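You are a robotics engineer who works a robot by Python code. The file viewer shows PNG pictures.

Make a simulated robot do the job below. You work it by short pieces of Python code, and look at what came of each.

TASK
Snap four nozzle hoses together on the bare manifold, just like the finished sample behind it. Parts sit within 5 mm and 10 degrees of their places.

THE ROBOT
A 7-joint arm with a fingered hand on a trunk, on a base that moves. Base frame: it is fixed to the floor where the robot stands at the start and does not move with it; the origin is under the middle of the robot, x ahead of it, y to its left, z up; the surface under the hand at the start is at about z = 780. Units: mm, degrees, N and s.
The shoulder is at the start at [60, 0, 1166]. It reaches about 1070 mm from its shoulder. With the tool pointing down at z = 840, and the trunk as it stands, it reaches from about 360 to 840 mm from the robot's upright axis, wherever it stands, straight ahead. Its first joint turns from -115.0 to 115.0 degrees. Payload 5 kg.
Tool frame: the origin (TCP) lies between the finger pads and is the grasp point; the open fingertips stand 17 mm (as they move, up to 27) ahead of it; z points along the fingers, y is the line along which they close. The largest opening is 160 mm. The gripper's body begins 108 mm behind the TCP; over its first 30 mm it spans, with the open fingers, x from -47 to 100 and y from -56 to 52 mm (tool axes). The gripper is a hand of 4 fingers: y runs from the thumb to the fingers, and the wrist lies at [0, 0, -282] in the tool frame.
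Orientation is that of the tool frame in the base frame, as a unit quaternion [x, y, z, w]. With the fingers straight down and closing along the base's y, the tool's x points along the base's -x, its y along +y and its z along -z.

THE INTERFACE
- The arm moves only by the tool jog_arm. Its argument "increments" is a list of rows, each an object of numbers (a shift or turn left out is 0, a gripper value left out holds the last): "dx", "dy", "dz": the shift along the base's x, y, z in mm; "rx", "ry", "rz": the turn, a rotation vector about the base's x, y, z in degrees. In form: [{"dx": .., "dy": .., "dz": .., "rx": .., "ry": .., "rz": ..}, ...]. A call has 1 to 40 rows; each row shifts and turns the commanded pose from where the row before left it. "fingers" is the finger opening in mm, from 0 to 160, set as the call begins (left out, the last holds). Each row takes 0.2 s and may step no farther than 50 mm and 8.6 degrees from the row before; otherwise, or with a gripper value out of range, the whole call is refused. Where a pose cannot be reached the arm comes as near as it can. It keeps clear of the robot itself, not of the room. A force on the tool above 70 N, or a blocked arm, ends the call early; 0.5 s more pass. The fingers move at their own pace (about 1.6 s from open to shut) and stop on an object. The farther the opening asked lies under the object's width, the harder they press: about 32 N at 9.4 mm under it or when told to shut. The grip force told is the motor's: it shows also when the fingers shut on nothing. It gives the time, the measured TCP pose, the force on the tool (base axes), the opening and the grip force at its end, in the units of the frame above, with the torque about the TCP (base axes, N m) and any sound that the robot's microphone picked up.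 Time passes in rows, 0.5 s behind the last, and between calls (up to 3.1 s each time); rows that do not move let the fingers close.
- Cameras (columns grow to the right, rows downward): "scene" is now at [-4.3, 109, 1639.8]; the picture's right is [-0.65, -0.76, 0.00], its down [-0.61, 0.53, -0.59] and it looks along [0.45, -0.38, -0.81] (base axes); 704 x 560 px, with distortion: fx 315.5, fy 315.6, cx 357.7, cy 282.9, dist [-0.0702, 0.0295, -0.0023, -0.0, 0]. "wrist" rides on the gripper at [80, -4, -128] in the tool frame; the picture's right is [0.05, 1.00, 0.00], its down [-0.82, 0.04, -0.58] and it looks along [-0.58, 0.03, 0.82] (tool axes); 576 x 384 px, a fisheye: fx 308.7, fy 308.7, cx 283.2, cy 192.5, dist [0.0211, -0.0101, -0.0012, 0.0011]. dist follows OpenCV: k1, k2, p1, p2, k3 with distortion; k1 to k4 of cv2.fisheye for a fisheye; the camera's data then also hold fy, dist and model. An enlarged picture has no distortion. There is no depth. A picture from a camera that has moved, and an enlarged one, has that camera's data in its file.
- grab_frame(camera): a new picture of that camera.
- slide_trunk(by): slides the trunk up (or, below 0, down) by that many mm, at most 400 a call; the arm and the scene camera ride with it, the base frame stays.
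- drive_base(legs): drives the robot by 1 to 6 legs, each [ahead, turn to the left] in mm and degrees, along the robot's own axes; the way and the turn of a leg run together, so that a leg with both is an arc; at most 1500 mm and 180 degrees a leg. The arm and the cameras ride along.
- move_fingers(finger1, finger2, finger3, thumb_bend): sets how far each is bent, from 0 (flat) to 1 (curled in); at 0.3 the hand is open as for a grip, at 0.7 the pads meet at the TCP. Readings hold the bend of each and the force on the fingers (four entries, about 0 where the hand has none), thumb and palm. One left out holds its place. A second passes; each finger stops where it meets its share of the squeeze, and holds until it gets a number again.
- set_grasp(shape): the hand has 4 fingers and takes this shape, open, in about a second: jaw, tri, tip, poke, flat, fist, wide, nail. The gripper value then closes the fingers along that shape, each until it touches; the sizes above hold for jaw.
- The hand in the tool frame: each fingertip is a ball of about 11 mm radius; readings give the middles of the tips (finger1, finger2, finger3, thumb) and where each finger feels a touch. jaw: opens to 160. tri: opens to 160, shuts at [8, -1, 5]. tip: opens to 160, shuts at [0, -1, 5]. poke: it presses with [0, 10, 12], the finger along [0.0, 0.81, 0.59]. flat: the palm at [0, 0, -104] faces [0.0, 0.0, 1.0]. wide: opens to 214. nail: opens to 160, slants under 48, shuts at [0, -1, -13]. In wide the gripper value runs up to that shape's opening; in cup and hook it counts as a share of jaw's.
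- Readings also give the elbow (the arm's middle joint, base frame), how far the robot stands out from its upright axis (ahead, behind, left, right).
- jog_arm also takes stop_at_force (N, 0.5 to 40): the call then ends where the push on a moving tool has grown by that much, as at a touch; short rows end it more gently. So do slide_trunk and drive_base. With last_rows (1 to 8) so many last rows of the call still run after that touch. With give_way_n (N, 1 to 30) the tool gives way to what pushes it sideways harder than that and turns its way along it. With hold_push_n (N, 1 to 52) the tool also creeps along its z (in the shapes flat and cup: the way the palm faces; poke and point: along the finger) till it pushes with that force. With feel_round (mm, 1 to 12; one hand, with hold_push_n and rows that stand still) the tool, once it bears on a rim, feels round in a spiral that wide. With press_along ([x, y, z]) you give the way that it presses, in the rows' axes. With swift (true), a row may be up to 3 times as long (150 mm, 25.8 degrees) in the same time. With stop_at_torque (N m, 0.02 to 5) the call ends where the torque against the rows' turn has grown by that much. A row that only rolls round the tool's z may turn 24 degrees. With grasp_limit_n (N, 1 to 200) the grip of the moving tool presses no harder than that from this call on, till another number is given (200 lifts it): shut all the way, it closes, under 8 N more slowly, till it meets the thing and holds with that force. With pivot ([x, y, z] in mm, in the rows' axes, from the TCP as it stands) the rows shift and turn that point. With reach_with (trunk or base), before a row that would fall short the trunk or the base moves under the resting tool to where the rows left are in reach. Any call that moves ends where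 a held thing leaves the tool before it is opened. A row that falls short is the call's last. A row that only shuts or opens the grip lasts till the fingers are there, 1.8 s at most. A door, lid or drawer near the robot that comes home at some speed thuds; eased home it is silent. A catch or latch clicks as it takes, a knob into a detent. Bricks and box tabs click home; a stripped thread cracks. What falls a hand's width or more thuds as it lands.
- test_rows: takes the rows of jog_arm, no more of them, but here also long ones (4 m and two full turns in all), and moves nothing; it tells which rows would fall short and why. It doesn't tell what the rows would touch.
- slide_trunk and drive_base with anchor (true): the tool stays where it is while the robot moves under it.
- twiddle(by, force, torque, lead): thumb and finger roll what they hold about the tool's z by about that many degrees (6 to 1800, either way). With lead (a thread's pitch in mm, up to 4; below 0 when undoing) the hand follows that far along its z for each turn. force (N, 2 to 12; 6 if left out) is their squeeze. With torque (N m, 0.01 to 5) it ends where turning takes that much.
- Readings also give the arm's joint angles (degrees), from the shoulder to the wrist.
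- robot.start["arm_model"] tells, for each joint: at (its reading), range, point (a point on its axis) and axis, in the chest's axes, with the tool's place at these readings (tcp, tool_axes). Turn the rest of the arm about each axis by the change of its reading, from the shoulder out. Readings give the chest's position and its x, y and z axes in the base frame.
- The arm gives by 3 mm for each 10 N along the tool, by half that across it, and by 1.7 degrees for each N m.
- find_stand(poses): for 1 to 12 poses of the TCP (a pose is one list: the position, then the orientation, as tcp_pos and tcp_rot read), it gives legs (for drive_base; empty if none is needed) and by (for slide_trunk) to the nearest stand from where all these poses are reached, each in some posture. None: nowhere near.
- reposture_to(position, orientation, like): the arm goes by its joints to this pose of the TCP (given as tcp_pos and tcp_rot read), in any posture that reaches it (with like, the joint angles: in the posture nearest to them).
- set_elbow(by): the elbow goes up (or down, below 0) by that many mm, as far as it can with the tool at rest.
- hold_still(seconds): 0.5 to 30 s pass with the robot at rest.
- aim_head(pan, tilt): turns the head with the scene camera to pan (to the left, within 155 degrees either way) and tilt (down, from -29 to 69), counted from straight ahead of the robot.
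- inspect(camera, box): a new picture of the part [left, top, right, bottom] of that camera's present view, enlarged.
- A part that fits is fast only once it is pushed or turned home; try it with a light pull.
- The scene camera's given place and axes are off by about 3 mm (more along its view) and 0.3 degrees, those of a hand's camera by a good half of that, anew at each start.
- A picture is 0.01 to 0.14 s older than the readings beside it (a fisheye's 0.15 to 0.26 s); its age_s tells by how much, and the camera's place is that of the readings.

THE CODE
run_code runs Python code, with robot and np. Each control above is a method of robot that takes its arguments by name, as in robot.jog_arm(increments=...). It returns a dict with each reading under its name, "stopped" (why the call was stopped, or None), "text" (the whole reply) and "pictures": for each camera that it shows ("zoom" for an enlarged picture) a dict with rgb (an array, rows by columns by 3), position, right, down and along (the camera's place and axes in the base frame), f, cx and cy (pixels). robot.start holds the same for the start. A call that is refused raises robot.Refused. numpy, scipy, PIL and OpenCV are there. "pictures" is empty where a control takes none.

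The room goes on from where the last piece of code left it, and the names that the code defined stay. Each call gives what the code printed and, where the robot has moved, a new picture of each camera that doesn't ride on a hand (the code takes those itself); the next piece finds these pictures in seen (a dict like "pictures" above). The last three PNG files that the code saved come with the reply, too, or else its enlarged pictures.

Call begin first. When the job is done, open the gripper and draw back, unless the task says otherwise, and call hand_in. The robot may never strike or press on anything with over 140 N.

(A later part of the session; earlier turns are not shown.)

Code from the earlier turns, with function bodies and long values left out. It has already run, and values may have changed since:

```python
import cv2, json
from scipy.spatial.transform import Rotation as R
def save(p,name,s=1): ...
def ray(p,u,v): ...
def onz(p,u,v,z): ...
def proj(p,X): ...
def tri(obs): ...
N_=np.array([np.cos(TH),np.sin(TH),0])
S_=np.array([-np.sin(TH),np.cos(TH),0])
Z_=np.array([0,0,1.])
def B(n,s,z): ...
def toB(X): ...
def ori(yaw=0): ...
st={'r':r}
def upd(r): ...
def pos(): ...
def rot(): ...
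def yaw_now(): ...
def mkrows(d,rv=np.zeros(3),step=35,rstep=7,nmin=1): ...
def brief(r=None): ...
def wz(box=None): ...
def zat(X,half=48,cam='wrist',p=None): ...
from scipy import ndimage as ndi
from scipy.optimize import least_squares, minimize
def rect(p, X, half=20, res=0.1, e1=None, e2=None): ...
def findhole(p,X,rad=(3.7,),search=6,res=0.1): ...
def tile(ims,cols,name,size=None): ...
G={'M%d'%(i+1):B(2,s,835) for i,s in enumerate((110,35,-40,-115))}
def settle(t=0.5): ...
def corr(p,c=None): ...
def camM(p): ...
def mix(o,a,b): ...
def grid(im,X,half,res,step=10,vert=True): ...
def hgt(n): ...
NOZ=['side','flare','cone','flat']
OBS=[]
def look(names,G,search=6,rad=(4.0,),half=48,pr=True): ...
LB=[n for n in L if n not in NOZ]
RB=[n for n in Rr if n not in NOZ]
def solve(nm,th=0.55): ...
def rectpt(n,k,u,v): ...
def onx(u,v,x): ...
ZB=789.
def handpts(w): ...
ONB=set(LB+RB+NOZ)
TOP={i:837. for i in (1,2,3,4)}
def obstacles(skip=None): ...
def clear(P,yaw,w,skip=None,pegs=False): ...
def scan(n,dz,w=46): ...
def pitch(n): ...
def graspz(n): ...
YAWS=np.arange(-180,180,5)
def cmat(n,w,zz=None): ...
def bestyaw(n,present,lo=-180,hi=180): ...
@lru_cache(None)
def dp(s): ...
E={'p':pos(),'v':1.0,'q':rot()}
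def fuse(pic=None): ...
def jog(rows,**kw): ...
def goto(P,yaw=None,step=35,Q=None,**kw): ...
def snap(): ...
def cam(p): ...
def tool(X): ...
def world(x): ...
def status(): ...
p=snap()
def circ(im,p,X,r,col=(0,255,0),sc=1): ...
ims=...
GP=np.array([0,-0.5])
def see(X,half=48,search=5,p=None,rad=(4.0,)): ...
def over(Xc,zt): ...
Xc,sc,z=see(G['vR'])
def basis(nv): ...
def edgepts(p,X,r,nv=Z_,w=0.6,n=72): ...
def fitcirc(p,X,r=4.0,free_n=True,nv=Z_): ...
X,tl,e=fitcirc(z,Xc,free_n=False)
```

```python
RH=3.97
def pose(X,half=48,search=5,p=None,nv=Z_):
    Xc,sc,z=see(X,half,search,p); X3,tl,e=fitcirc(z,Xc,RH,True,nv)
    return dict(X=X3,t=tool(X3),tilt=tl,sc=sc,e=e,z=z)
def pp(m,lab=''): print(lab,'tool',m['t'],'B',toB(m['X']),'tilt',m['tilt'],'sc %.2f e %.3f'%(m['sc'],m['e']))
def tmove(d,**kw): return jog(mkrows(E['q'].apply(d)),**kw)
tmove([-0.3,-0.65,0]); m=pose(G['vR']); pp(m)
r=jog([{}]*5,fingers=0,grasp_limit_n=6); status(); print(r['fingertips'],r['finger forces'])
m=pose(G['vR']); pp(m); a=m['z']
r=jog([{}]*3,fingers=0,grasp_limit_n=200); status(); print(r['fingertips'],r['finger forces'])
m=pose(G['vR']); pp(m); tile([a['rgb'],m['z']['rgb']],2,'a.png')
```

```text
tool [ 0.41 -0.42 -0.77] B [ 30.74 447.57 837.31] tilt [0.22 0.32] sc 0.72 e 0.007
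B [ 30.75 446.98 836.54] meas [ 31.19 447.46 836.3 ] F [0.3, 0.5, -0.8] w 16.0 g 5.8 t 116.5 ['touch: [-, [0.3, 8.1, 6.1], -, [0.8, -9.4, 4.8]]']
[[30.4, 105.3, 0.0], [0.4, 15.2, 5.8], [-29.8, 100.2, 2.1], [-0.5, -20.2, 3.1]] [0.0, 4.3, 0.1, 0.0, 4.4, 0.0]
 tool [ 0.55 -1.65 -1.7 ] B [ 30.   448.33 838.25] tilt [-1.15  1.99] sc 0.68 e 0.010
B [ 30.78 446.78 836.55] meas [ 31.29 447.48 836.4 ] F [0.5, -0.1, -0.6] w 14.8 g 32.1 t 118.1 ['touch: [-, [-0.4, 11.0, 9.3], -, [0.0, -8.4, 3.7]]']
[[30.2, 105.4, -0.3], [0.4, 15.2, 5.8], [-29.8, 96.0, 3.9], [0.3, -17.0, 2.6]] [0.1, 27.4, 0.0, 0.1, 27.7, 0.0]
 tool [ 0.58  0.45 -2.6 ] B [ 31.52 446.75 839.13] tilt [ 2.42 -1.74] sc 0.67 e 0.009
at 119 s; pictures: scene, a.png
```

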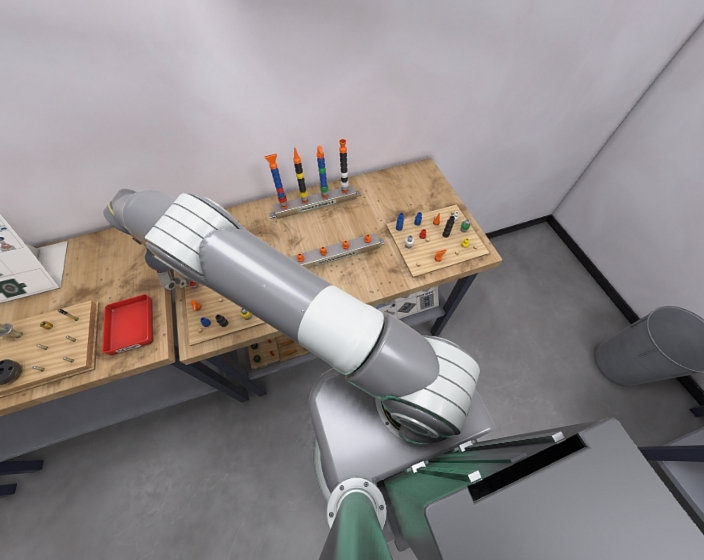

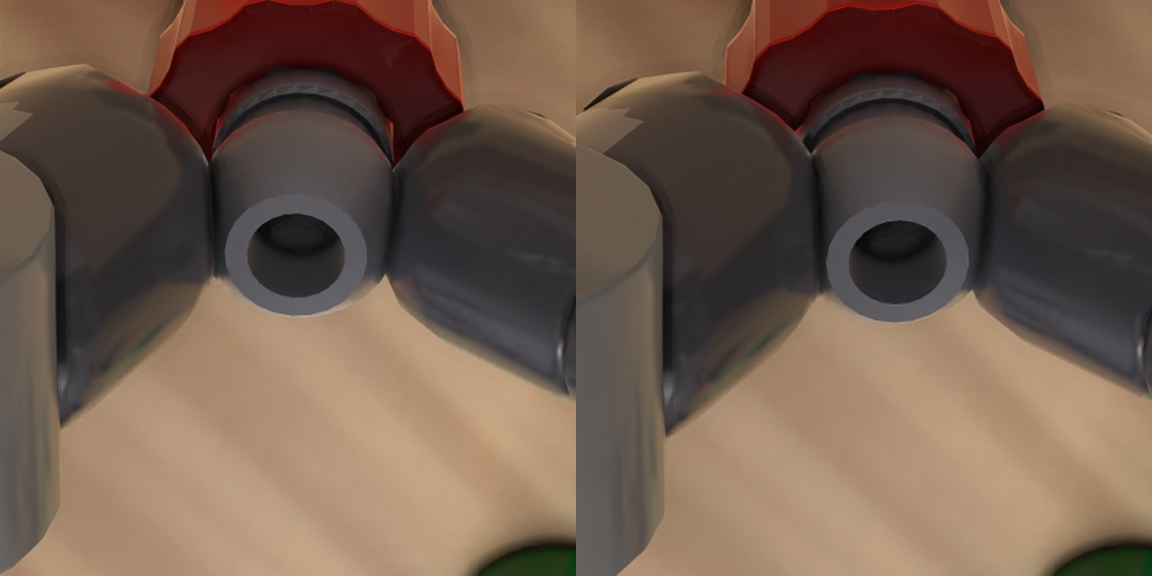

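```python
r=jog([{'dz':3}]*4+[{'dz':10}]*4); status(); print(r['fingertips'],r['finger forces'])
def held(t=(0.3,0,-3),p=None,half=48): 
    m=pose(world(t),half,5,p); nv=Z_+np.tan(np.radians(m['tilt'][0]))*N_+np.tan(np.radians(m['tilt'][1]))*S_; nv/=np.linalg.norm(nv)
    m['nv']=nv; m['nt']=E['q'].inv().apply(nv); return m
m=held(); pp(m); print(m['nt'])
p=wz(); z=cam(zat(world([0,0,20]),half=80,p=p)); save(z,'a.png')
```

```text
B [ 30.79 446.65 888.54] meas [ 30.65 448.98 888.6 ] F [-0.4, 0.6, 0.2] w 14.8 g 32.3 t 120.6 ['touch: [-, [-0.2, 11.1, 9.3], -, [0.0, -7.7, 3.9]]']
[[30.9, 98.6, 3.1], [0.4, 15.2, 5.8], [-30.1, 95.1, 3.9], [0.3, -17.0, 2.6]] [0.0, 27.4, 0.0, 0.0, 27.7, 0.0]
 tool [ 0.52  0.4  -2.43] B [ 30.91 447.68 890.64] tilt [ 2.43 -1.67] sc 0.70 e 0.006
[ 0.01  0.05 -1.  ]
at 121 s; pictures: scene, a.png
```

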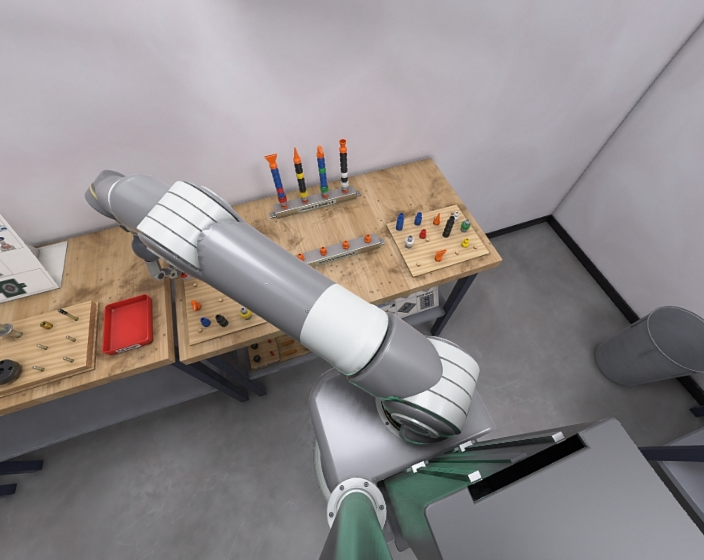

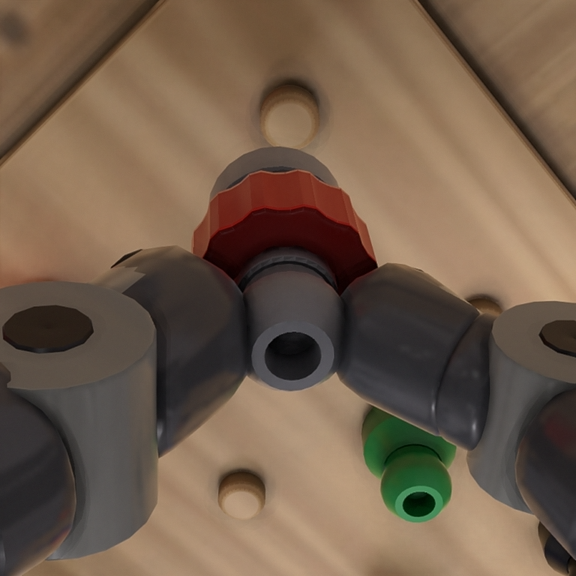

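```python
def upright(nt,yaw):
    Q=ori(yaw); v=Q.apply(nt); ax=np.cross(v,Z_); s=np.linalg.norm(ax)
    return R.from_rotvec(ax/max(s,1e-9)*np.arcsin(s))*Q
def plen(n): return 50.5 if n[0]=='v' else 11+20*int(n[-1])
ONB.discard('vR'); cur='vR'; h=m
goto(np.r_[E['p'][:2],975])
yaw=-90; T=G['M1'].copy()
Q=upright(h['nt'],yaw); P=T+(plen(cur)+48)*Z_-Q.apply(h['t'])
goto(np.r_[P[:2],975],yaw); goto(P,Q=Q)
p=snap(); h=held(h['t'],p); pp(h,'held'); t=pose(T,p=p); pp(t,'target'); status()
tile([h['z']['rgb'],t['z']['rgb']],2,'a.png')
```

```text
held tool [ 0.65  0.36 -2.54] B [  1.19 108.16 934.  ] tilt [ 0.46 -0.33] sc 0.69 e 0.009
target tool [ 0.26 -3.94 97.79] B [  1.92 108.9  833.59] tilt [0.14 1.04] sc 0.69 e 0.007
B [  0.96 107.54 931.45] meas [  1.66 107.1  931.2 ] F [-0.2, -0.3, -1.1] w 14.7 g 32.1 t 126.0 ['touch: [-, [0.1, 10.5, 7.8], -, [-0.2, -7.5, 4.7]]']
at 126 s; pictures: scene, a.png
```

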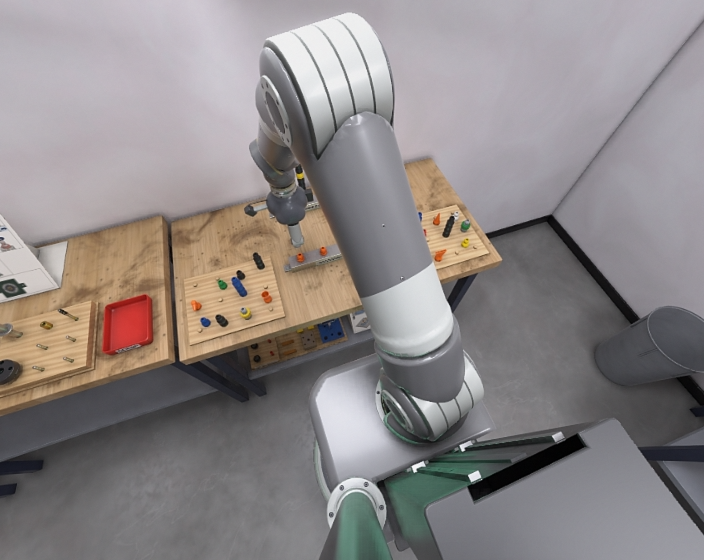

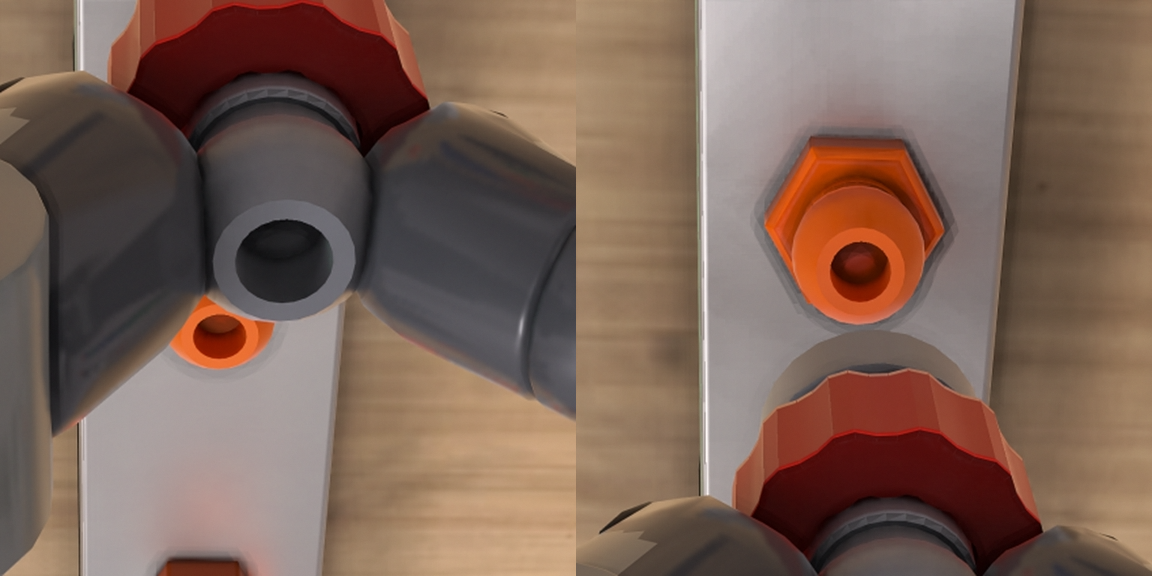

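```python
sock=h['X']-h['nv']*plen(cur); d=t['X']-sock; print(d)
goto(E['p']+np.r_[d[:2],d[2]+6],step=12); p=snap(); h2=held(h['t'],p); pp(h2); status()
z0=E['p'][2]
r=jog([{'dz':-1}]*22,stop_at_force=4); status(); print('went',z0-E['p'][2])
p=snap(); h2=held(h['t'],p); pp(h2); print(st['r']['mean force'])
save(cam(zat(world([0,0,25]),half=70,p=p)),'a.png')
def sz(X,half=30): return zat(X,half=half,cam='scene')
save(sz(T+20*Z_),'b.png')
```

```text
[  1.2    0.19 -49.92]
 tool [ 0.58  0.33 -2.35] B [  4.05 109.02 890.59] tilt [ 0.41 -0.27] sc 0.68 e 0.009
B [  3.84 108.47 888.21] meas [  5.35 108.94 889.  ] F [-0.5, 0.4, 0.8] w 14.7 g 32.1 t 127.6 ['touch: [-, [-0.8, 10.5, 7.8], -, [0.4, -8.3, 3.5]]']
STOPPED: stopped in row 19: the force on the tool changed by as much as was asked; the commanded pose now lies on the row's line, as far along as the tool got
B [  2.8  109.81 871.  ] meas [  2.8  109.81 871.  ] F [-2.2, 1.8, -0.6] w 14.3 g 31.8 t 132.0 ['touch: [-, [0.2, 10.4, 9.0], -, [0.5, -8.9, 4.3]]', 'heard: snap', "stopped in row 19: the force on the tool changed by as much as was asked; the commanded pose now lies on the row's line, as far along as the tool got"]
went 17.214293246896773
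 tool [ 0.72 -0.3  -2.1 ] B [  2.6  109.78 873.97] tilt [0.13 0.22] sc 0.71 e 0.003
[-2.81, 0.67, -0.62]
at 132 s; pictures: scene, a.png, b.png
```

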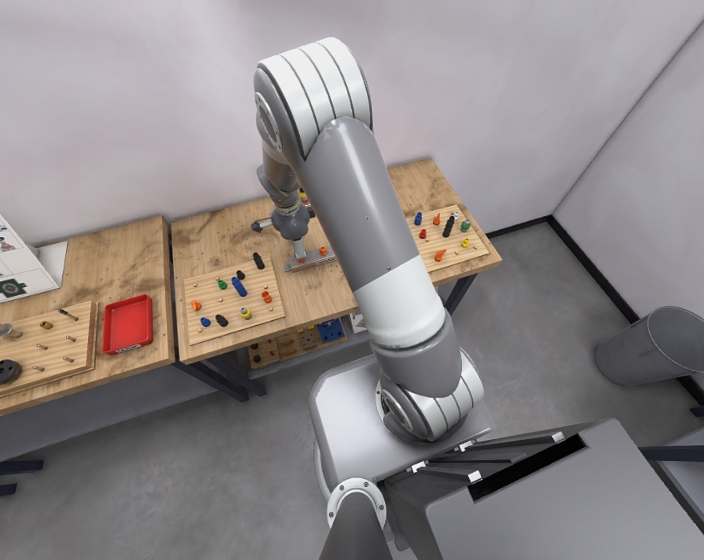

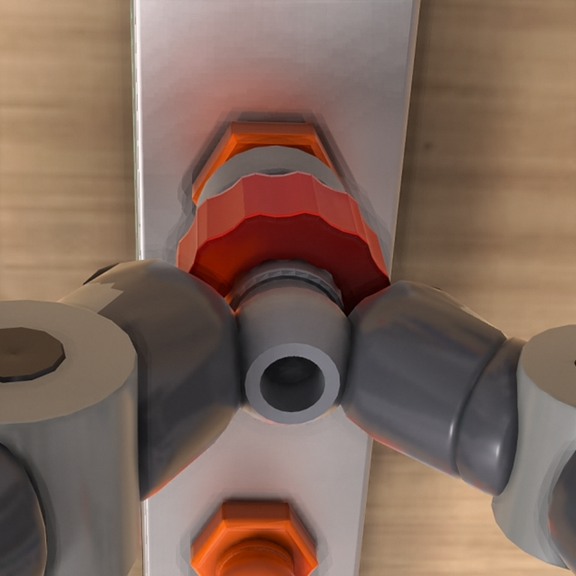

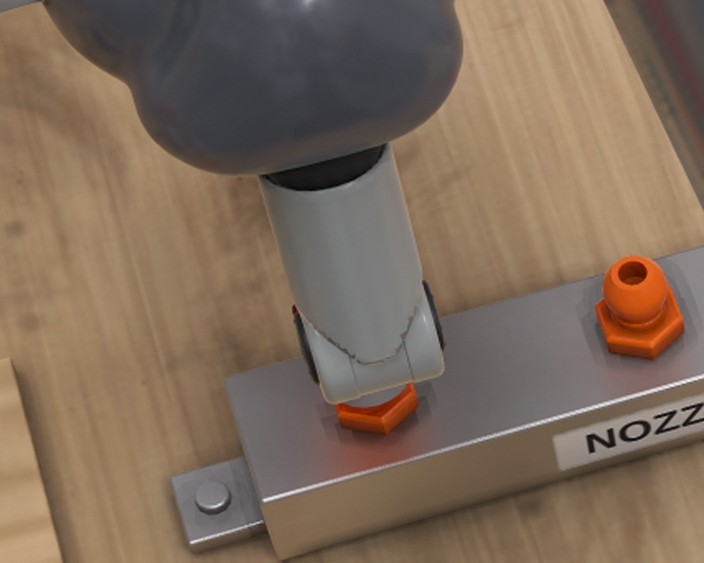

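```python
r=jog([{'dz':-0.7}]*8,stop_at_force=10); status(); h2=held(h['t']); pp(h2); print(st['r']['mean force'])
r=jog([{'dz':1}]*3); status()
r=jog([{'dz':0.6}]*6,stop_at_force=5); status(); h2=held(h['t']); pp(h2); print(st['r']['mean force'])
```

```text
STOPPED: stopped in row 8: the force on the tool changed by as much as was asked; the commanded pose now lies on the row's line, as far along as the tool got
B [  2.9  109.83 870.9 ] meas [  2.9  109.83 870.9 ] F [-3.8, 1.7, 0.7] w 14.3 g 32.4 t 134.7 ['touch: [-, [0.5, 10.1, 9.0], -, [0.2, -9.6, 4.5]]', "stopped in row 8: the force on the tool changed by as much as was asked; the commanded pose now lies on the row's line, as far along as the tool got"]
 tool [ 0.71 -0.38 -2.16] B [  2.59 109.9  873.08] tilt [0.24 0.31] sc 0.70 e 0.009
[-3.39, 1.06, 0.77]
B [  3.08 109.21 873.93] meas [  2.44 109.11 872.8 ] F [-1.6, 1.3, -6.4] w 13.7 g 32.0 t 136.0 ['touch: [-, [0.8, 7.9, 6.0], -, [-0.3, -9.0, 5.3]]']
STOPPED: stopped in row 6: the force on the tool changed by as much as was asked; the commanded pose now lies on the row's line, as far along as the tool got
B [  2.99 108.93 873.3 ] meas [  2.99 108.93 873.3 ] F [-1.3, 1.4, -3.0] w 13.1 g 31.9 t 137.9 ['touch: [-, [-0.3, 7.0, 6.2], -, [-0.2, -10.3, 5.4]]', "stopped in row 6: the force on the tool changed by as much as was asked; the commanded pose now lies on the row's line, as far along as the tool got"]
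 tool [ 0.73 -1.3  -0.92] B [  1.54 109.47 873.22] tilt [0.16 0.3 ] sc 0.66 e 0.009
[-0.95, 2.25, -2.65]
at 138 s; pictures: scene, 345_zoom.png, 350_zoom.png
```

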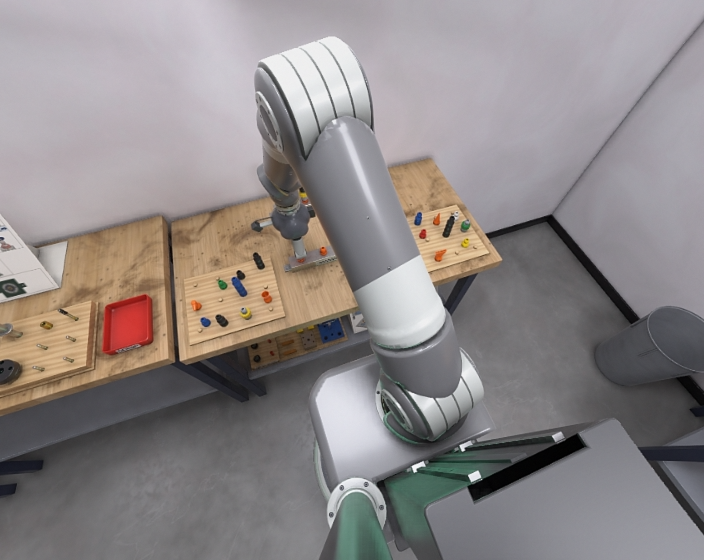

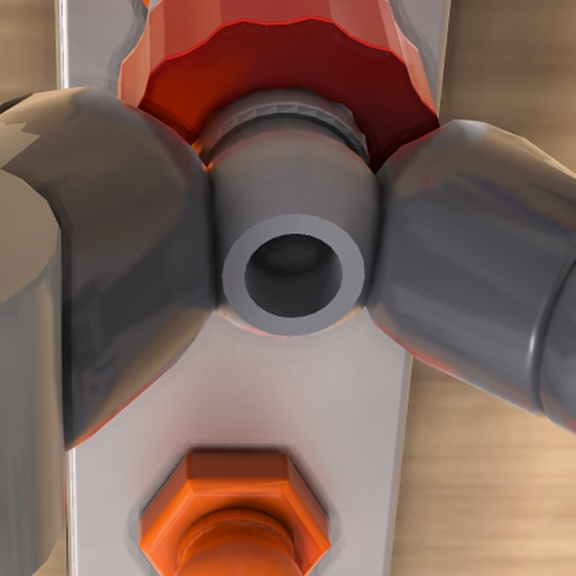

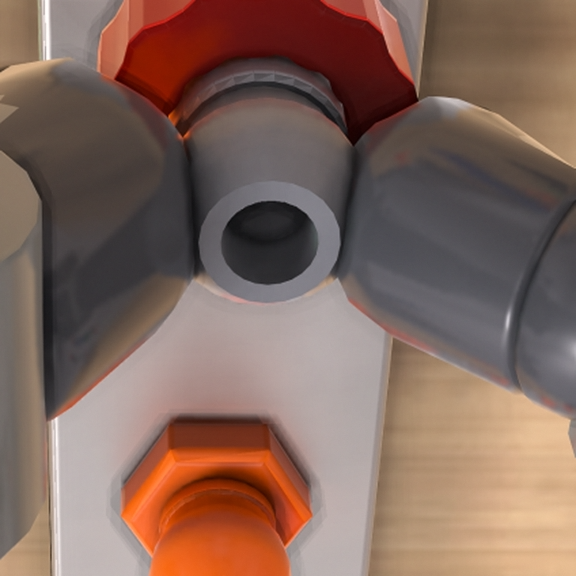

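```python
jog([{'dz':-1}]); jog([{}]*3,fingers=34); goto(E['p']+45*Z_,yaw)
m=pose(B(2,109.5,874)); pp(m,'H1 top'); TOP[1]=874.; HT={i:G['M%d'%i]-3*Z_ for i in TOP}; HT[1]=m['X']
for i in (2,3,4): TOP[i]=834.
_hp=handpts
def handpts(w):
    P,Rd=_hp(w); ex=[]
    for x in (30,-30):
        for t in np.linspace(0,1,5): ex.append(np.array([x,93,4.5])*(1-t)+np.array([x,84,-21])*t)
    return np.vstack([P,ex]),np.r_[Rd,[12.5]*10]
def graspz(n): return (ZB+19+5) if n in NOZ else G[n][2]-(2 if n[0]=='v' else 6.5)
CM={n:cmat(n,36 if n in NOZ else 30) for n in ONB}; CM['vR']=None
dp.cache_clear(); print(dp((1,0,0,0)))
def zsafe(L=0): return max(max(TOP.values())+(0 if max(TOP.values())<1000 else 0),885)+L+45
def travel(P,yaw,L=0,**kw):
    zs=zsafe(L)
    if E['p'][2]<zs-2: goto(np.r_[E['p'][:2],zs])
    goto(np.r_[P[:2],max(zs,P[2])],yaw,step=45,**kw)
def pick(n,yaw,w=30,tz=None):
    tz=tz if tz is not None else (-1.5 if n[0]=='v' else -6.0)
    print('pick',n,'clear',clear(np.r_[G[n][:2],graspz(n)],yaw,w,n))
    travel(G[n]+28*Z_,yaw,fingers=w); goto(G[n]+28*Z_,yaw,step=25)
    m=pose(G[n]); pp(m,'hover')
    assert m['sc']>0.55 and m['e']<0.03 and np.linalg.norm(m['X']-G[n])<7
    goto(m['X']-E['q'].apply([0,-0.5,tz]),yaw,step=8,stop_at_force=6)
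    assert not st['r']['stopped']
    for it in range(3):
        m=pose(m['X']); pp(m,'down'); d=m['t']-np.array([0,-0.5,tz])
        assert m['sc']>0.55 and np.linalg.norm(d)<5
        if abs(d[0])<0.6 and abs(d[1])<0.7 and abs(d[2])<0.9: break
        tmove(d)
    jog([{}]*5,fingers=0,grasp_limit_n=6); jog([{}]*3,fingers=0,grasp_limit_n=200); status()
    assert st['r']['width']>8
    jog([{'dz':3}]*4+[{'dz':10}]*3); ONB.discard(n)
    h=held((0.3,0,tz-1)); pp(h,'held'); print('  nt',h['nt'],'w',st['r']['width'])
    return h
def hover(n,i,h,yaw=-90,gap=None):
    L=plen(n); T=HT[i].copy(); gap=gap or 36+0.25*L
    Q=upright(h['nt'],yaw); P=T+(L+gap)*Z_-Q.apply(h['t'])
    print('place',n,'clear',clear(T+(L-11)*Z_-Q.apply(h['t']),yaw,34,i))
    travel(P,yaw,L); goto(P,Q=Q,step=25)
    for it in range(2):
        p=snap(); h=held(h['t'],p); pp(h,'held')
        assert h['sc']>0.55 and h['e']<0.03
        if np.hypot(*h['tilt'])<1.2: break
        Q=upright(h['nt'],yaw); goto(T+(L+gap)*Z_-Q.apply(h['t']),Q=Q)
    t=pose(T,p=p); pp(t,'target')
    assert t['sc']>0.55 and t['e']<0.03
    return h,t
def press(n,i,h,t,F=4):
    L=plen(n); sock=h['X']-h['nv']*L; d=t['X']-sock; print('offset',d)
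    assert np.hypot(*d[:2])<7
    goto(E['p']+np.r_[d[:2],d[2]+5],step=12,stop_at_force=6); assert not st['r']['stopped']
    r=jog([{'dz':-1}]*22,stop_at_force=F); status(); heard='snap' in r['text']
    h2=held(h['t']); pp(h2,'seated'); print('rise',h2['X']-t['X'],'want',pitch(n),'heard',heard)
    return heard,h2
def release(n,i,h2,yaw=-90,w=34):
    jog([{}]*4,fingers=w); goto(E['p']+40*Z_,step=12)
    m=pose(h2['X']); pp(m,'H%d top'%i); HT[i]=m['X']; TOP[i]+=pitch(n)
    return m
```

```text
H1 top tool [-0.16 -2.76 44.86] B [  2.3  108.92 872.55] tilt [-0.15  0.57] sc 0.76 e 0.009
(np.float64(0.6091627640656848), (('vY', 50, 23, 40), ('vG', -135, 19, 40), ('vW', 55, 24, 40), ('b1', 50, 24, 0), ('k1', -40, 23, 20), ('k3', -75, 57, 20), ('b3', -90, 51, 60), ('r1', -50, 18, 40), ('w1', -80, 45, 40), ('y1', -135, 37, 0), ('g1', -110, 42, 20), ('b4', -100, 65, 40), ('flat', -5, 57, 0), ('k4', 10, 48, 80), ('k2', 50, 76, 40), ('cone', -105, 48, 0), ('b2', -135, 99, 40), ('side', -105, 82, 0), ('flare', -40, 98, 0)))
at 142 s; pictures: scene, 357_zoom.png
```

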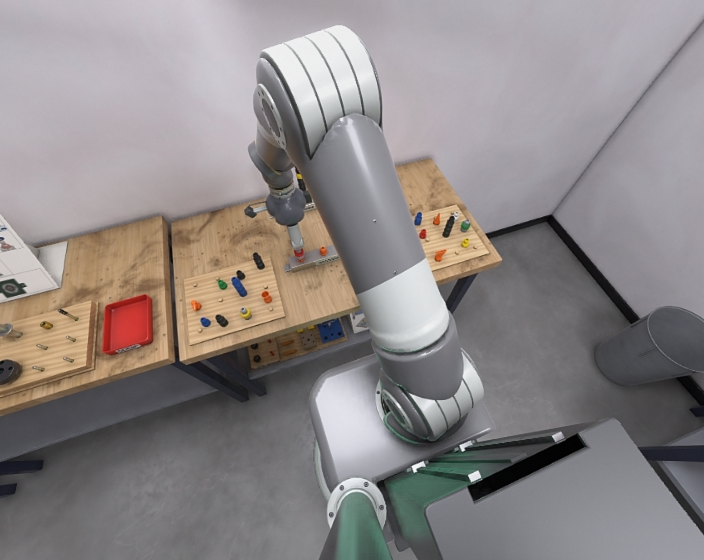

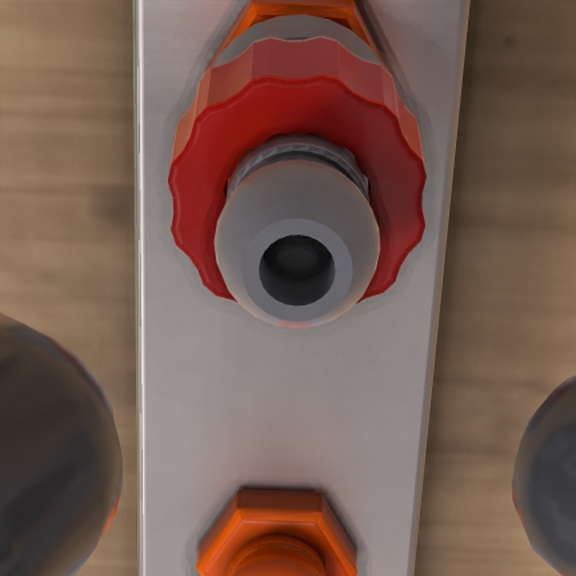

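```python
c,y,cc=bestyaw('vY',ONB,-150,75); print(c,y)
h=pick('vY',int(y))
a=cam(zat(world([0,0,20]),half=80))
h,t=hover('vY',2,h)
tile([a['rgb'],t['z']['rgb']],2,'a.png')
```

```text
22.551414945544074 50
pick vY clear (23, 'b4')
hover tool [-2.62 -0.96 28.91] B [-126.94  307.73  837.12] tilt [-0.31 -0.28] sc 0.71 e 0.007
down tool [ 1.2   0.36 -2.39] B [-127.59  307.41  837.96] tilt [-0.18 -0.36] sc 0.75 e 0.007
down tool [-0.1  -0.21 -0.33] B [-128.    307.49  836.95] tilt [-0.19 -0.48] sc 0.74 e 0.006
down tool [ 0.41 -0.36 -1.88] B [-127.97  307.44  837.19] tilt [-0.19 -0.42] sc 0.74 e 0.001
B [-127.97  307.98  835.31] meas [-126.75  308.38  836.  ] F [0.3, -0.2, 0.0] w 11.8 g 32.0 t 155.4 ['touch: [-, [0.1, 11.1, 6.0], -, [-0.2, -6.9, 3.5]]']
held tool [ 0.59  1.7  -3.42] B [-129.99  308.36  881.55] tilt [-4.49  2.79] sc 0.69 e 0.008
  nt [ 0.01  0.09 -1.  ] w 11.9
place vY clear (54, 'H1')
held tool [ 0.71  1.65 -3.73] B [  1.84  32.97 933.37] tilt [0.16 0.16] sc 0.72 e 0.008
target tool [ 1.11 -5.9  94.78] B [  2.9   33.82 834.58] tilt [-0.01  0.97] sc 0.73 e 0.010
at 164 s; pictures: scene, a.png
```

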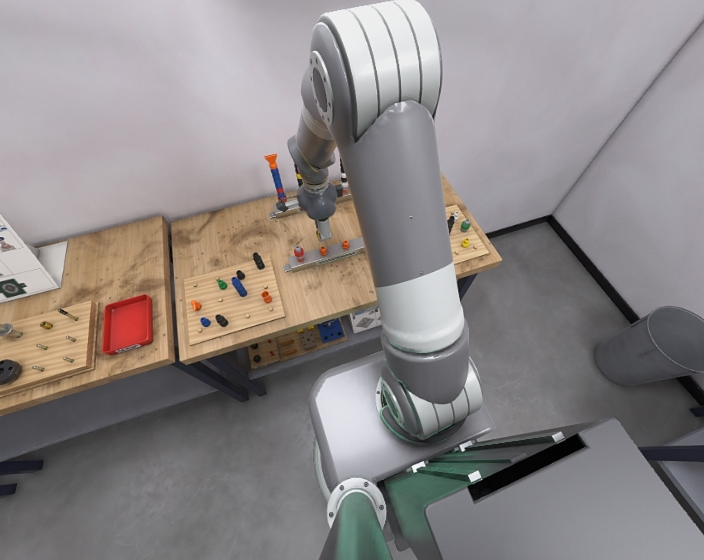

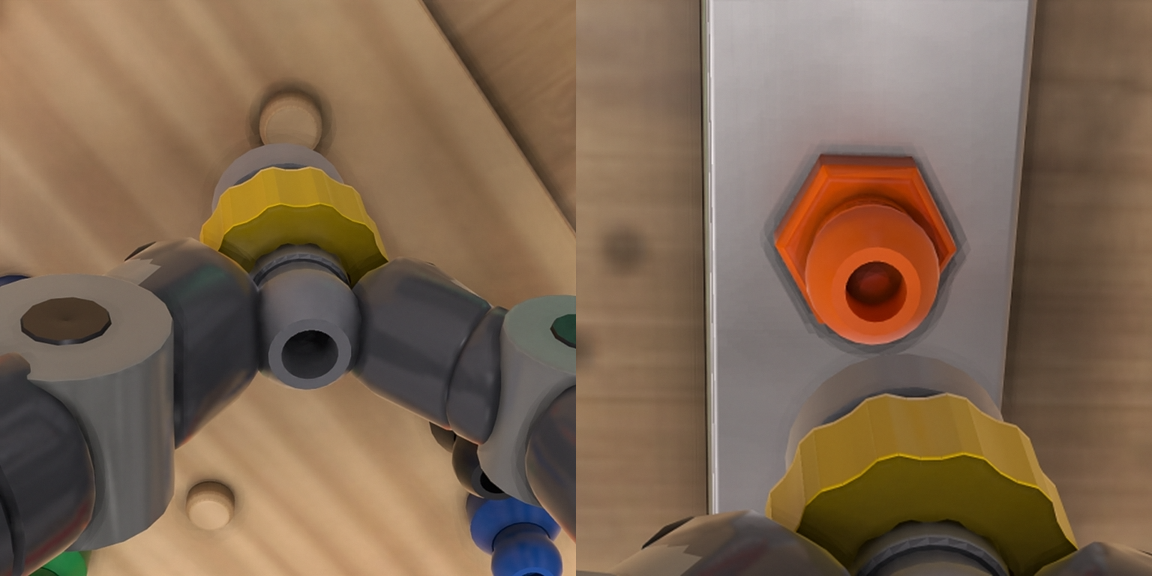

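```python
def tug(h2):
    z0=h2['X'][2]
    r=jog([{'dz':0.8}]*3+[{}]*2); f=r.get('mean force',r['ft_force'])
    if f[2]>-3.5:
        r=jog([{'dz':0.8}]*2+[{}]*2); f=r.get('mean force',r['ft_force']); up=4
    else: up=2.4
    print('tug force',f,'after',up,'heard' in r['text'] and r['text'])
    ok=f[2]<-2.5
    jog([{'dz':-up/2}]*2)
    return ok
heard,h2=press('vY',2,h,t)
if heard and tug(h2): m=release('vY',2,h2); save(m['z'],'a.png')
```

```text
offset [  1.39   0.7  -48.29]
STOPPED: stopped in row 19: the force on the tool changed by as much as was asked; the commanded pose now lies on the row's line, as far along as the tool got
B [  2.53  34.77 870.3 ] meas [  2.53  34.77 870.3 ] F [-1.2, -1.5, 1.1] w 11.4 g 32.2 t 170.7 ['touch: [-, [1.4, 10.6, 6.8], -, [-0.6, -8.7, 4.0]]', 'heard: snap', "stopped in row 19: the force on the tool changed by as much as was asked; the commanded pose now lies on the row's line, as far along as the tool got"]
seated tool [ 0.61  1.13 -3.57] B [  2.16  34.84 873.48] tilt [0.12 0.49] sc 0.73 e 0.007
rise [-0.51  1.17 38.9 ] want 40 heard True
tug force [-2.39, 0.67, -4.67] after 2.4 False
H2 top tool [-1.39 -2.32 34.9 ] B [  2.47  34.03 873.64] tilt [-0.05  0.33] sc 0.79 e 0.008
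at 177 s; pictures: scene, a.png
```

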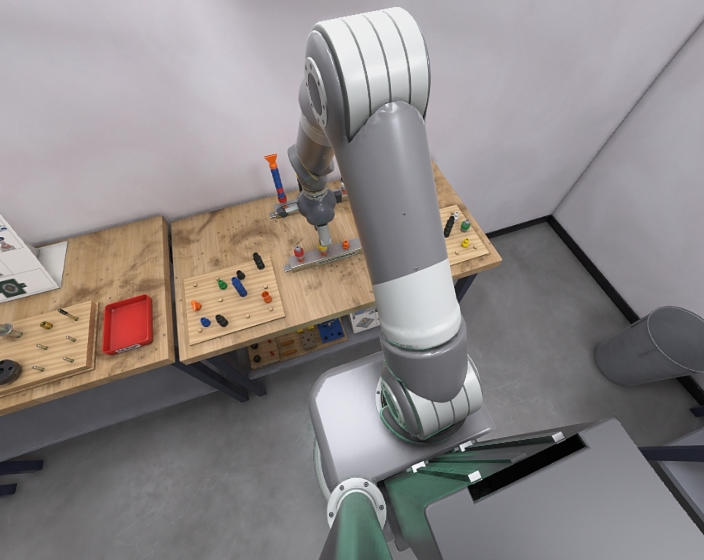

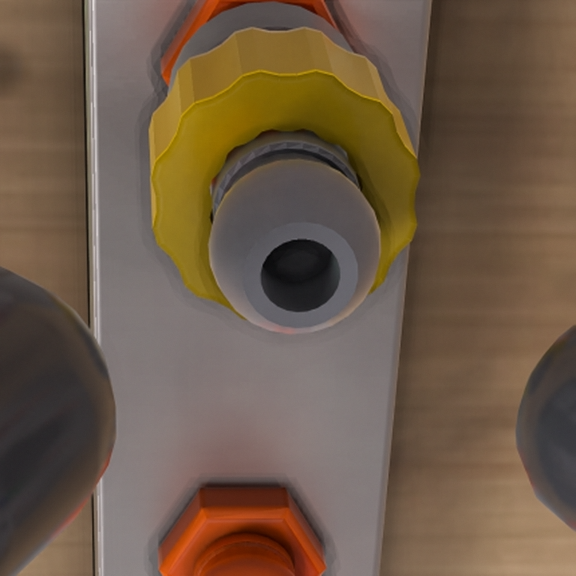

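```python
c,y,cc=bestyaw('vG',ONB,-180,30); print(c,y)
h=pick('vG',int(y)); print(st['r']['joint angles'])
a=cam(zat(world([0,0,20]),half=80))
h,t=hover('vG',3,h)
tile([a['rgb'],t['z']['rgb']],2,'a.png')
```

```text
18.930322834239732 -135
pick vG clear (19, 'y1')
hover tool [-4.53 -3.35 26.03] B [ -45.47 -452.94  836.53] tilt [0.18 0.27] sc 0.73 e 0.007
down tool [ 2.97  1.15 -1.03] B [ -44.1  -452.15  836.92] tilt [0.4  0.13] sc 0.78 e 0.010
down tool [ 0.28  0.18 -1.31] B [ -44.82 -452.7   837.29] tilt [0.18 0.19] sc 0.74 e 0.009
B [ -45.13 -452.76  835.98] meas [ -46.79 -452.86  836.2 ] F [0.2, -0.3, 0.4] w 13.6 g 32.0 t 187.9 ['touch: [-, [0.0, 11.5, 8.2], -, [-0.1, -8.1, 4.1]]']
held tool [ 0.33  0.92 -2.78] B [ -45.45 -453.37  880.83] tilt [ 3.   -2.26] sc 0.74 e 0.009
  nt [ 0.01  0.06 -1.  ] w 13.6
[35.3, 52.3, -13.1, 77.3, -3.3, 60.8, -22.2]
place vG clear (54, 'H2')
held tool [ 0.33  0.95 -2.73] B [  5.06 -39.38 932.44] tilt [0.82 0.27] sc 0.69 e 0.009
target tool [-1.68 -6.74 94.82] B [  2.5  -40.85 834.61] tilt [0.03 0.67] sc 0.73 e 0.009
at 195 s; pictures: scene, a.png
```

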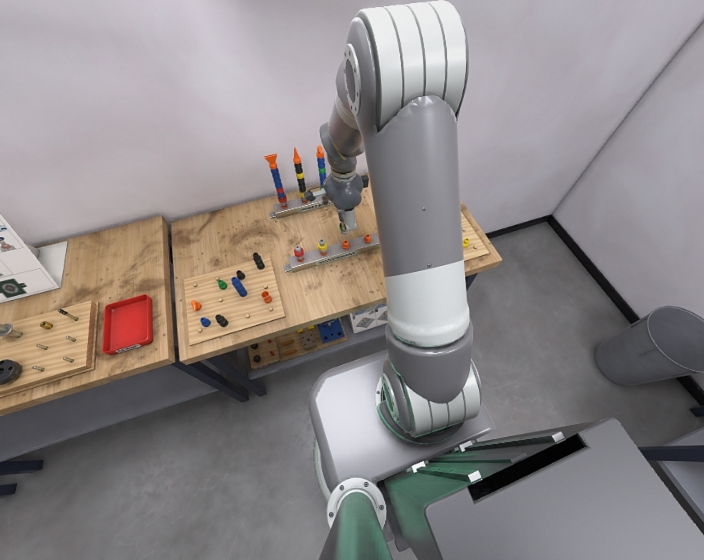

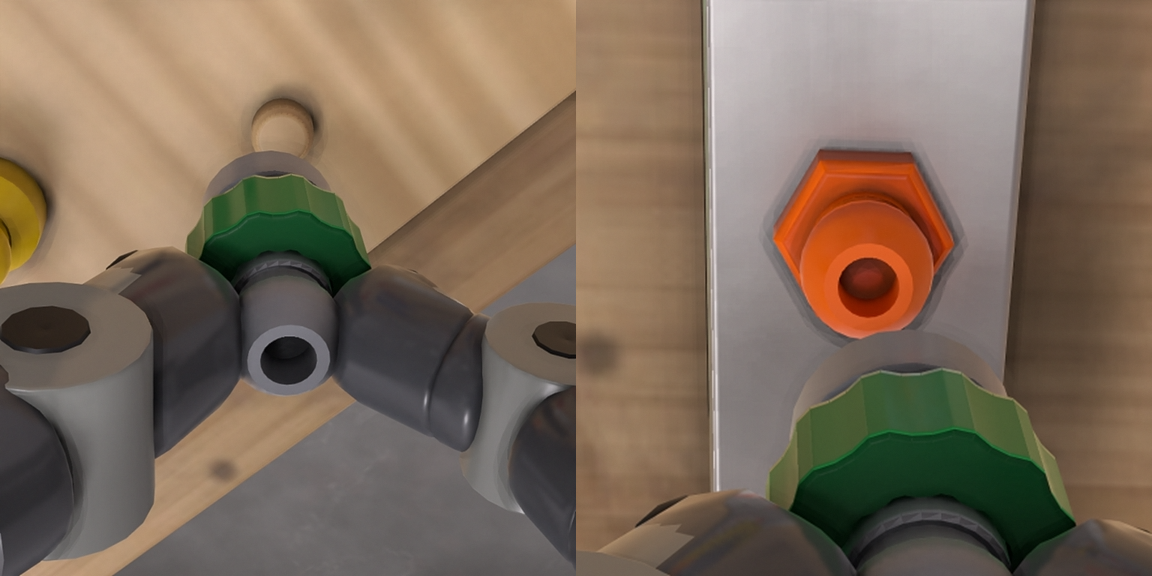

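```python
def align(n,i,h,t):
    L=plen(n)
    for it in range(4):
        d=t['X']-(h['X']-h['nv']*L)
        if np.hypot(*d[:2])<0.9 and it>0: break
        assert np.hypot(*d[:2])<9
        goto(E['p']+np.r_[d[:2],0]); p=snap(); h=held(h['t'],p); t=pose(t['X'],p=p)
        print('  align',t['X']-(h['X']-h['nv']*L),h['tilt'],round(t['sc'],2))
        assert t['sc']>0.55 and t['e']<0.03
    return h,t
def finish(n,i,h,t):
    h,t=align(n,i,h,t)
    heard,h2=press(n,i,h,t)
    assert heard, 'no snap'
    assert tug(h2), 'loose'
    return release(n,i,h2)
m=finish('vG',3,h,t); save(m['z'],'a.png')
c,y,cc=bestyaw('vW',ONB); print([(int(a),round(b)) for a,b in zip(YAWS,cc) if b>5])
```

```text
align [ -0.15   0.61 -48.11] [0.77 0.19] 0.75
offset [ -0.15   0.61 -48.11]
STOPPED: stopped in row 21: the force on the tool changed by as much as was asked; the commanded pose now lies on the row's line, as far along as the tool got
B [  2.41 -40.44 870.1 ] meas [  2.41 -40.44 870.1 ] F [0.0, 0.3, 1.2] w 13.2 g 32.6 t 203.3 ['touch: [-, [0.2, 10.5, 8.4], -, [0.5, -7.5, 4.3]]', 'heard: snap', "stopped in row 21: the force on the tool changed by as much as was asked; the commanded pose now lies on the row's line, as far along as the tool got"]
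seated tool [ 0.35  0.58 -2.83] B [  2.57 -40.49 872.68] tilt [-0.1   0.33] sc 0.71 e 0.008
rise [ 0.35 -0.08 38.01] want 40 heard True
tug force [1.59, 2.04, -3.84] after 2.4 False
H3 top tool [ 0.65 -0.42 35.98] B [  3.09 -40.81 873.74] tilt [-0.09  0.43] sc 0.77 e 0.008
[(-180, 7), (-130, 6), (-50, 5), (-45, 6), (-40, 6), (-35, 6), (-30, 8), (-25, 7), (-20, 6), (-15, 6), (-10, 6), (-5, 6), (0, 6), (5, 7), (10, 11), (15, 18), (20, 18), (25, 18), (30, 18), (35, 19), (40, 20), (45, 21), (50, 22), (55, 24), (60, 21), (65, 17), (70, 14), (75, 11), (80, 9), (85, 8), (90, 7)]
at 209 s; pictures: scene, a.png
```

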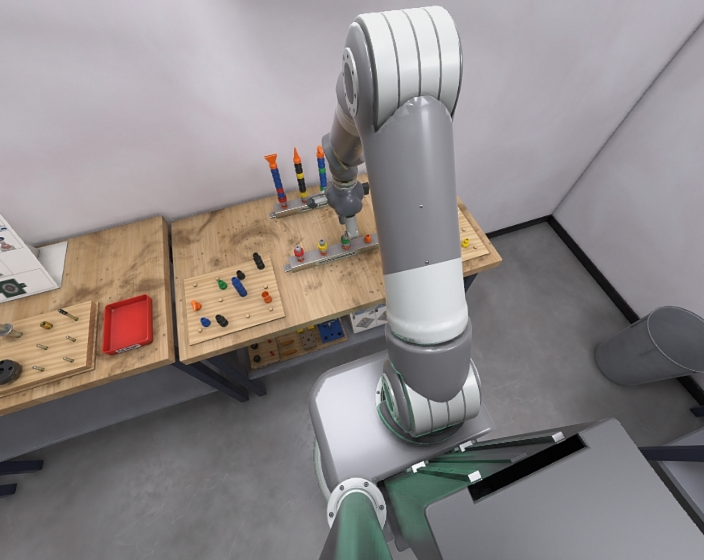

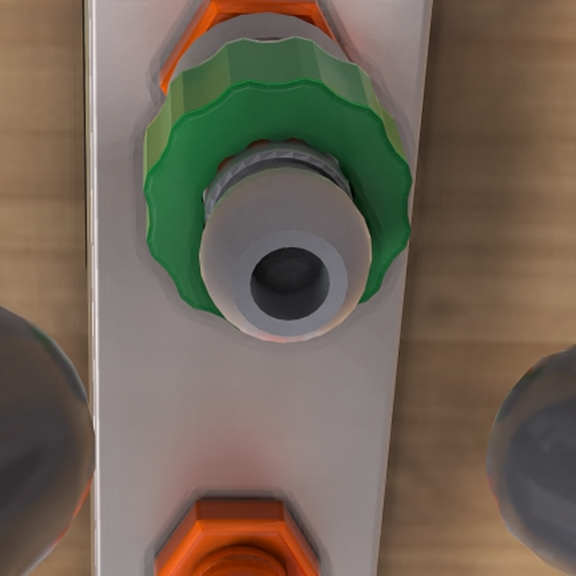

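```python
h=pick('vW',28); print(st['r']['joint angles'])
a=cam(zat(world([0,0,20]),half=80))
h,t=hover('vW',4,h)
m=finish('vW',4,h,t)
tile([a['rgb'],m['z']['rgb']],2,'a.png')
```

```text
pick vW clear (18, 'r1')
hover tool [-3.57 -0.6  31.54] B [ -45.26 -242.03  837.2 ] tilt [-0.29 -0.38] sc 0.65 e 0.008
down tool [ 1.83 -0.51 -0.91] B [ -46.27 -242.56  837.01] tilt [-0.23 -0.44] sc 0.78 e 0.006
down tool [ 0.53 -1.12 -1.2 ] B [ -46.42 -243.14  836.84] tilt [-0.35 -0.28] sc 0.77 e 0.007
B [ -46.47 -241.92  835.64] meas [ -45.48 -243.    836.1 ] F [-0.5, -0.2, -1.1] w 13.9 g 31.8 t 221.2 ['touch: [-, [1.6, 11.1, 8.0], -, [0.6, -7.0, 3.7]]']
held tool [ 0.81  0.86 -2.41] B [ -47.14 -241.02  881.14] tilt [-3.71  3.3 ] sc 0.68 e 0.007
  nt [ 0.03  0.08 -1.  ] w 13.9
[44.1, 39.7, 22.2, 105.0, -34.7, 46.1, -137.7]
place vW clear (54, 'H3')
held tool [ 0.76  0.76 -2.15] B [   2.42 -113.16  932.53] tilt [ 0.73 -0.01] sc 0.69 e 0.008
target tool [-5.17 -5.52 95.45] B [   3.36 -115.94  834.59] tilt [ 0.02 -1.33] sc 0.58 e 0.016
  align [ -0.92   0.56 -47.33] [ 0.58 -0.15] 0.74
  align [ -0.97   0.42 -46.85] [ 0.16 -0.29] 0.73
  align [  0.26   0.78 -47.81] [ 0.14 -0.16] 0.73
offset [  0.26   0.78 -47.81]
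STOPPED: stopped in row 19: the force on the tool changed by as much as was asked; the commanded pose now lies on the row's line, as far along as the tool got
B [   2.78 -116.05  871.3 ] meas [   2.78 -116.05  871.3 ] F [-0.1, 2.1, 2.2] w 13.3 g 32.5 t 239.1 ['touch: [-, [1.3, 10.8, 8.1], -, [0.3, -8.0, 4.0]]', 'heard: snap', "stopped in row 19: the force on the tool changed by as much as was asked; the commanded pose now lies on the row's line, as far along as the tool got"]
seated tool [ 1.19  0.42 -2.15] B [   2.34 -115.8   873.67] tilt [-0.09  0.08] sc 0.70 e 0.008
rise [-0.62 -0.02 39.11] want 40 heard True
tug force [1.71, 2.76, -6.88] after 2.4 False
H4 top tool [ 0.78 -1.8  38.01] B [   3.47 -115.86  873.4 ] tilt [-0.25  0.54] sc 0.73 e 0.003
at 245 s; pictures: scene, a.png
```

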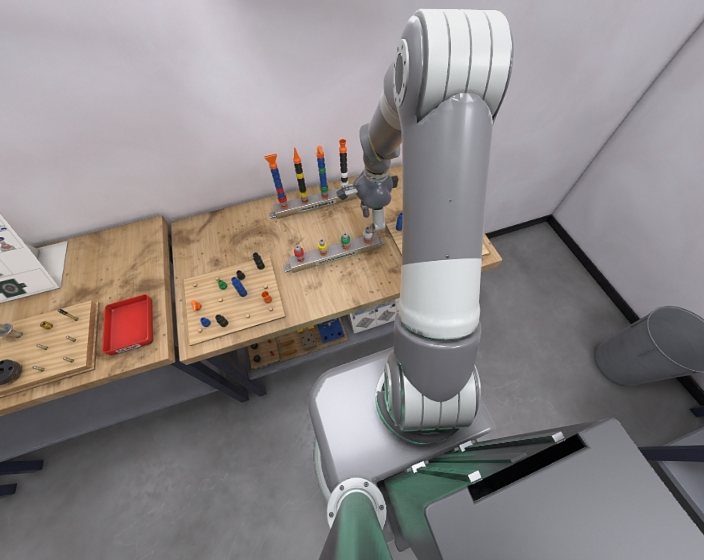

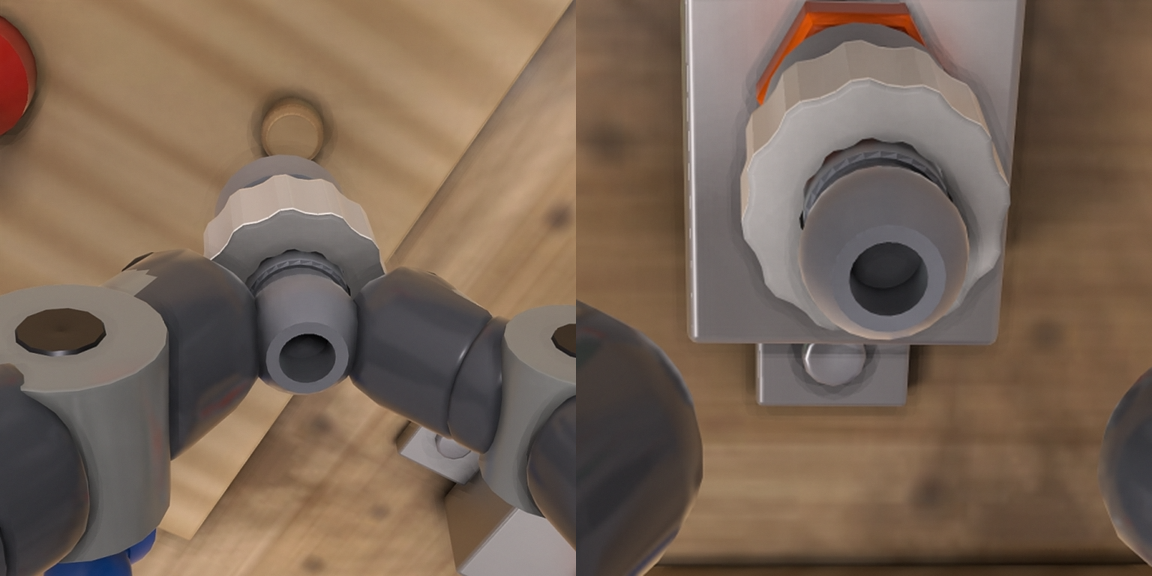

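```python
for n in ONB: G[n]=G[n]-np.array([0,0,2.5])
G['k3'][2]=857.5
ZB=786.5
c,y,cc=bestyaw('b1',ONB,-200,100); print(c,y)
h=pick('b1',int(y),w=31)
a=cam(zat(world([0,0,10]),half=80))
h,t=hover('b1',1,h)
tile([a['rgb'],t['z']['rgb']],2,'a.png')
```

```text
24.325719399560064 50
pick b1 clear (24, 'k2')
hover tool [ 0.49  0.56 26.52] B [-111.62  427.24  819.02] tilt [-0.29 -0.25] sc 0.78 e 0.006
down tool [ 1.57 -1.32 -3.99] B [-111.04  425.65  817.87] tilt [-0.17 -0.13] sc 0.79 e 0.009
down tool [-0.21 -0.4  -5.93] B [-111.41  426.31  818.47] tilt [-0.15 -0.16] sc 0.81 e 0.010
B [-109.86  423.46  815.5 ] meas [-109.86  423.46  815.5 ] F [0.2, -5.9, 7.9] w 13.4 g 31.8 t 258.1 ['touch: [-, [0.4, 9.6, 5.1], [-34.2, 120.6, 0.5], [-0.5, -7.3, 2.8]]']
held tool [-0.65  1.59 -7.08] B [-111.94  426.71  860.1 ] tilt [-2.94  2.  ] sc 0.74 e 0.009
  nt [ 0.01  0.07 -1.  ] w 13.4
place b1 clear (54, 'H2')
held tool [-0.62  1.6  -7.19] B [  1.65 108.96 948.31] tilt [-0.06  0.12] sc 0.75 e 0.008
target tool [-1.55 -1.93 68.46] B [  3.37 108.35 872.61] tilt [0.09 0.65] sc 0.72 e 0.006
at 267 s; pictures: scene, a.png
```

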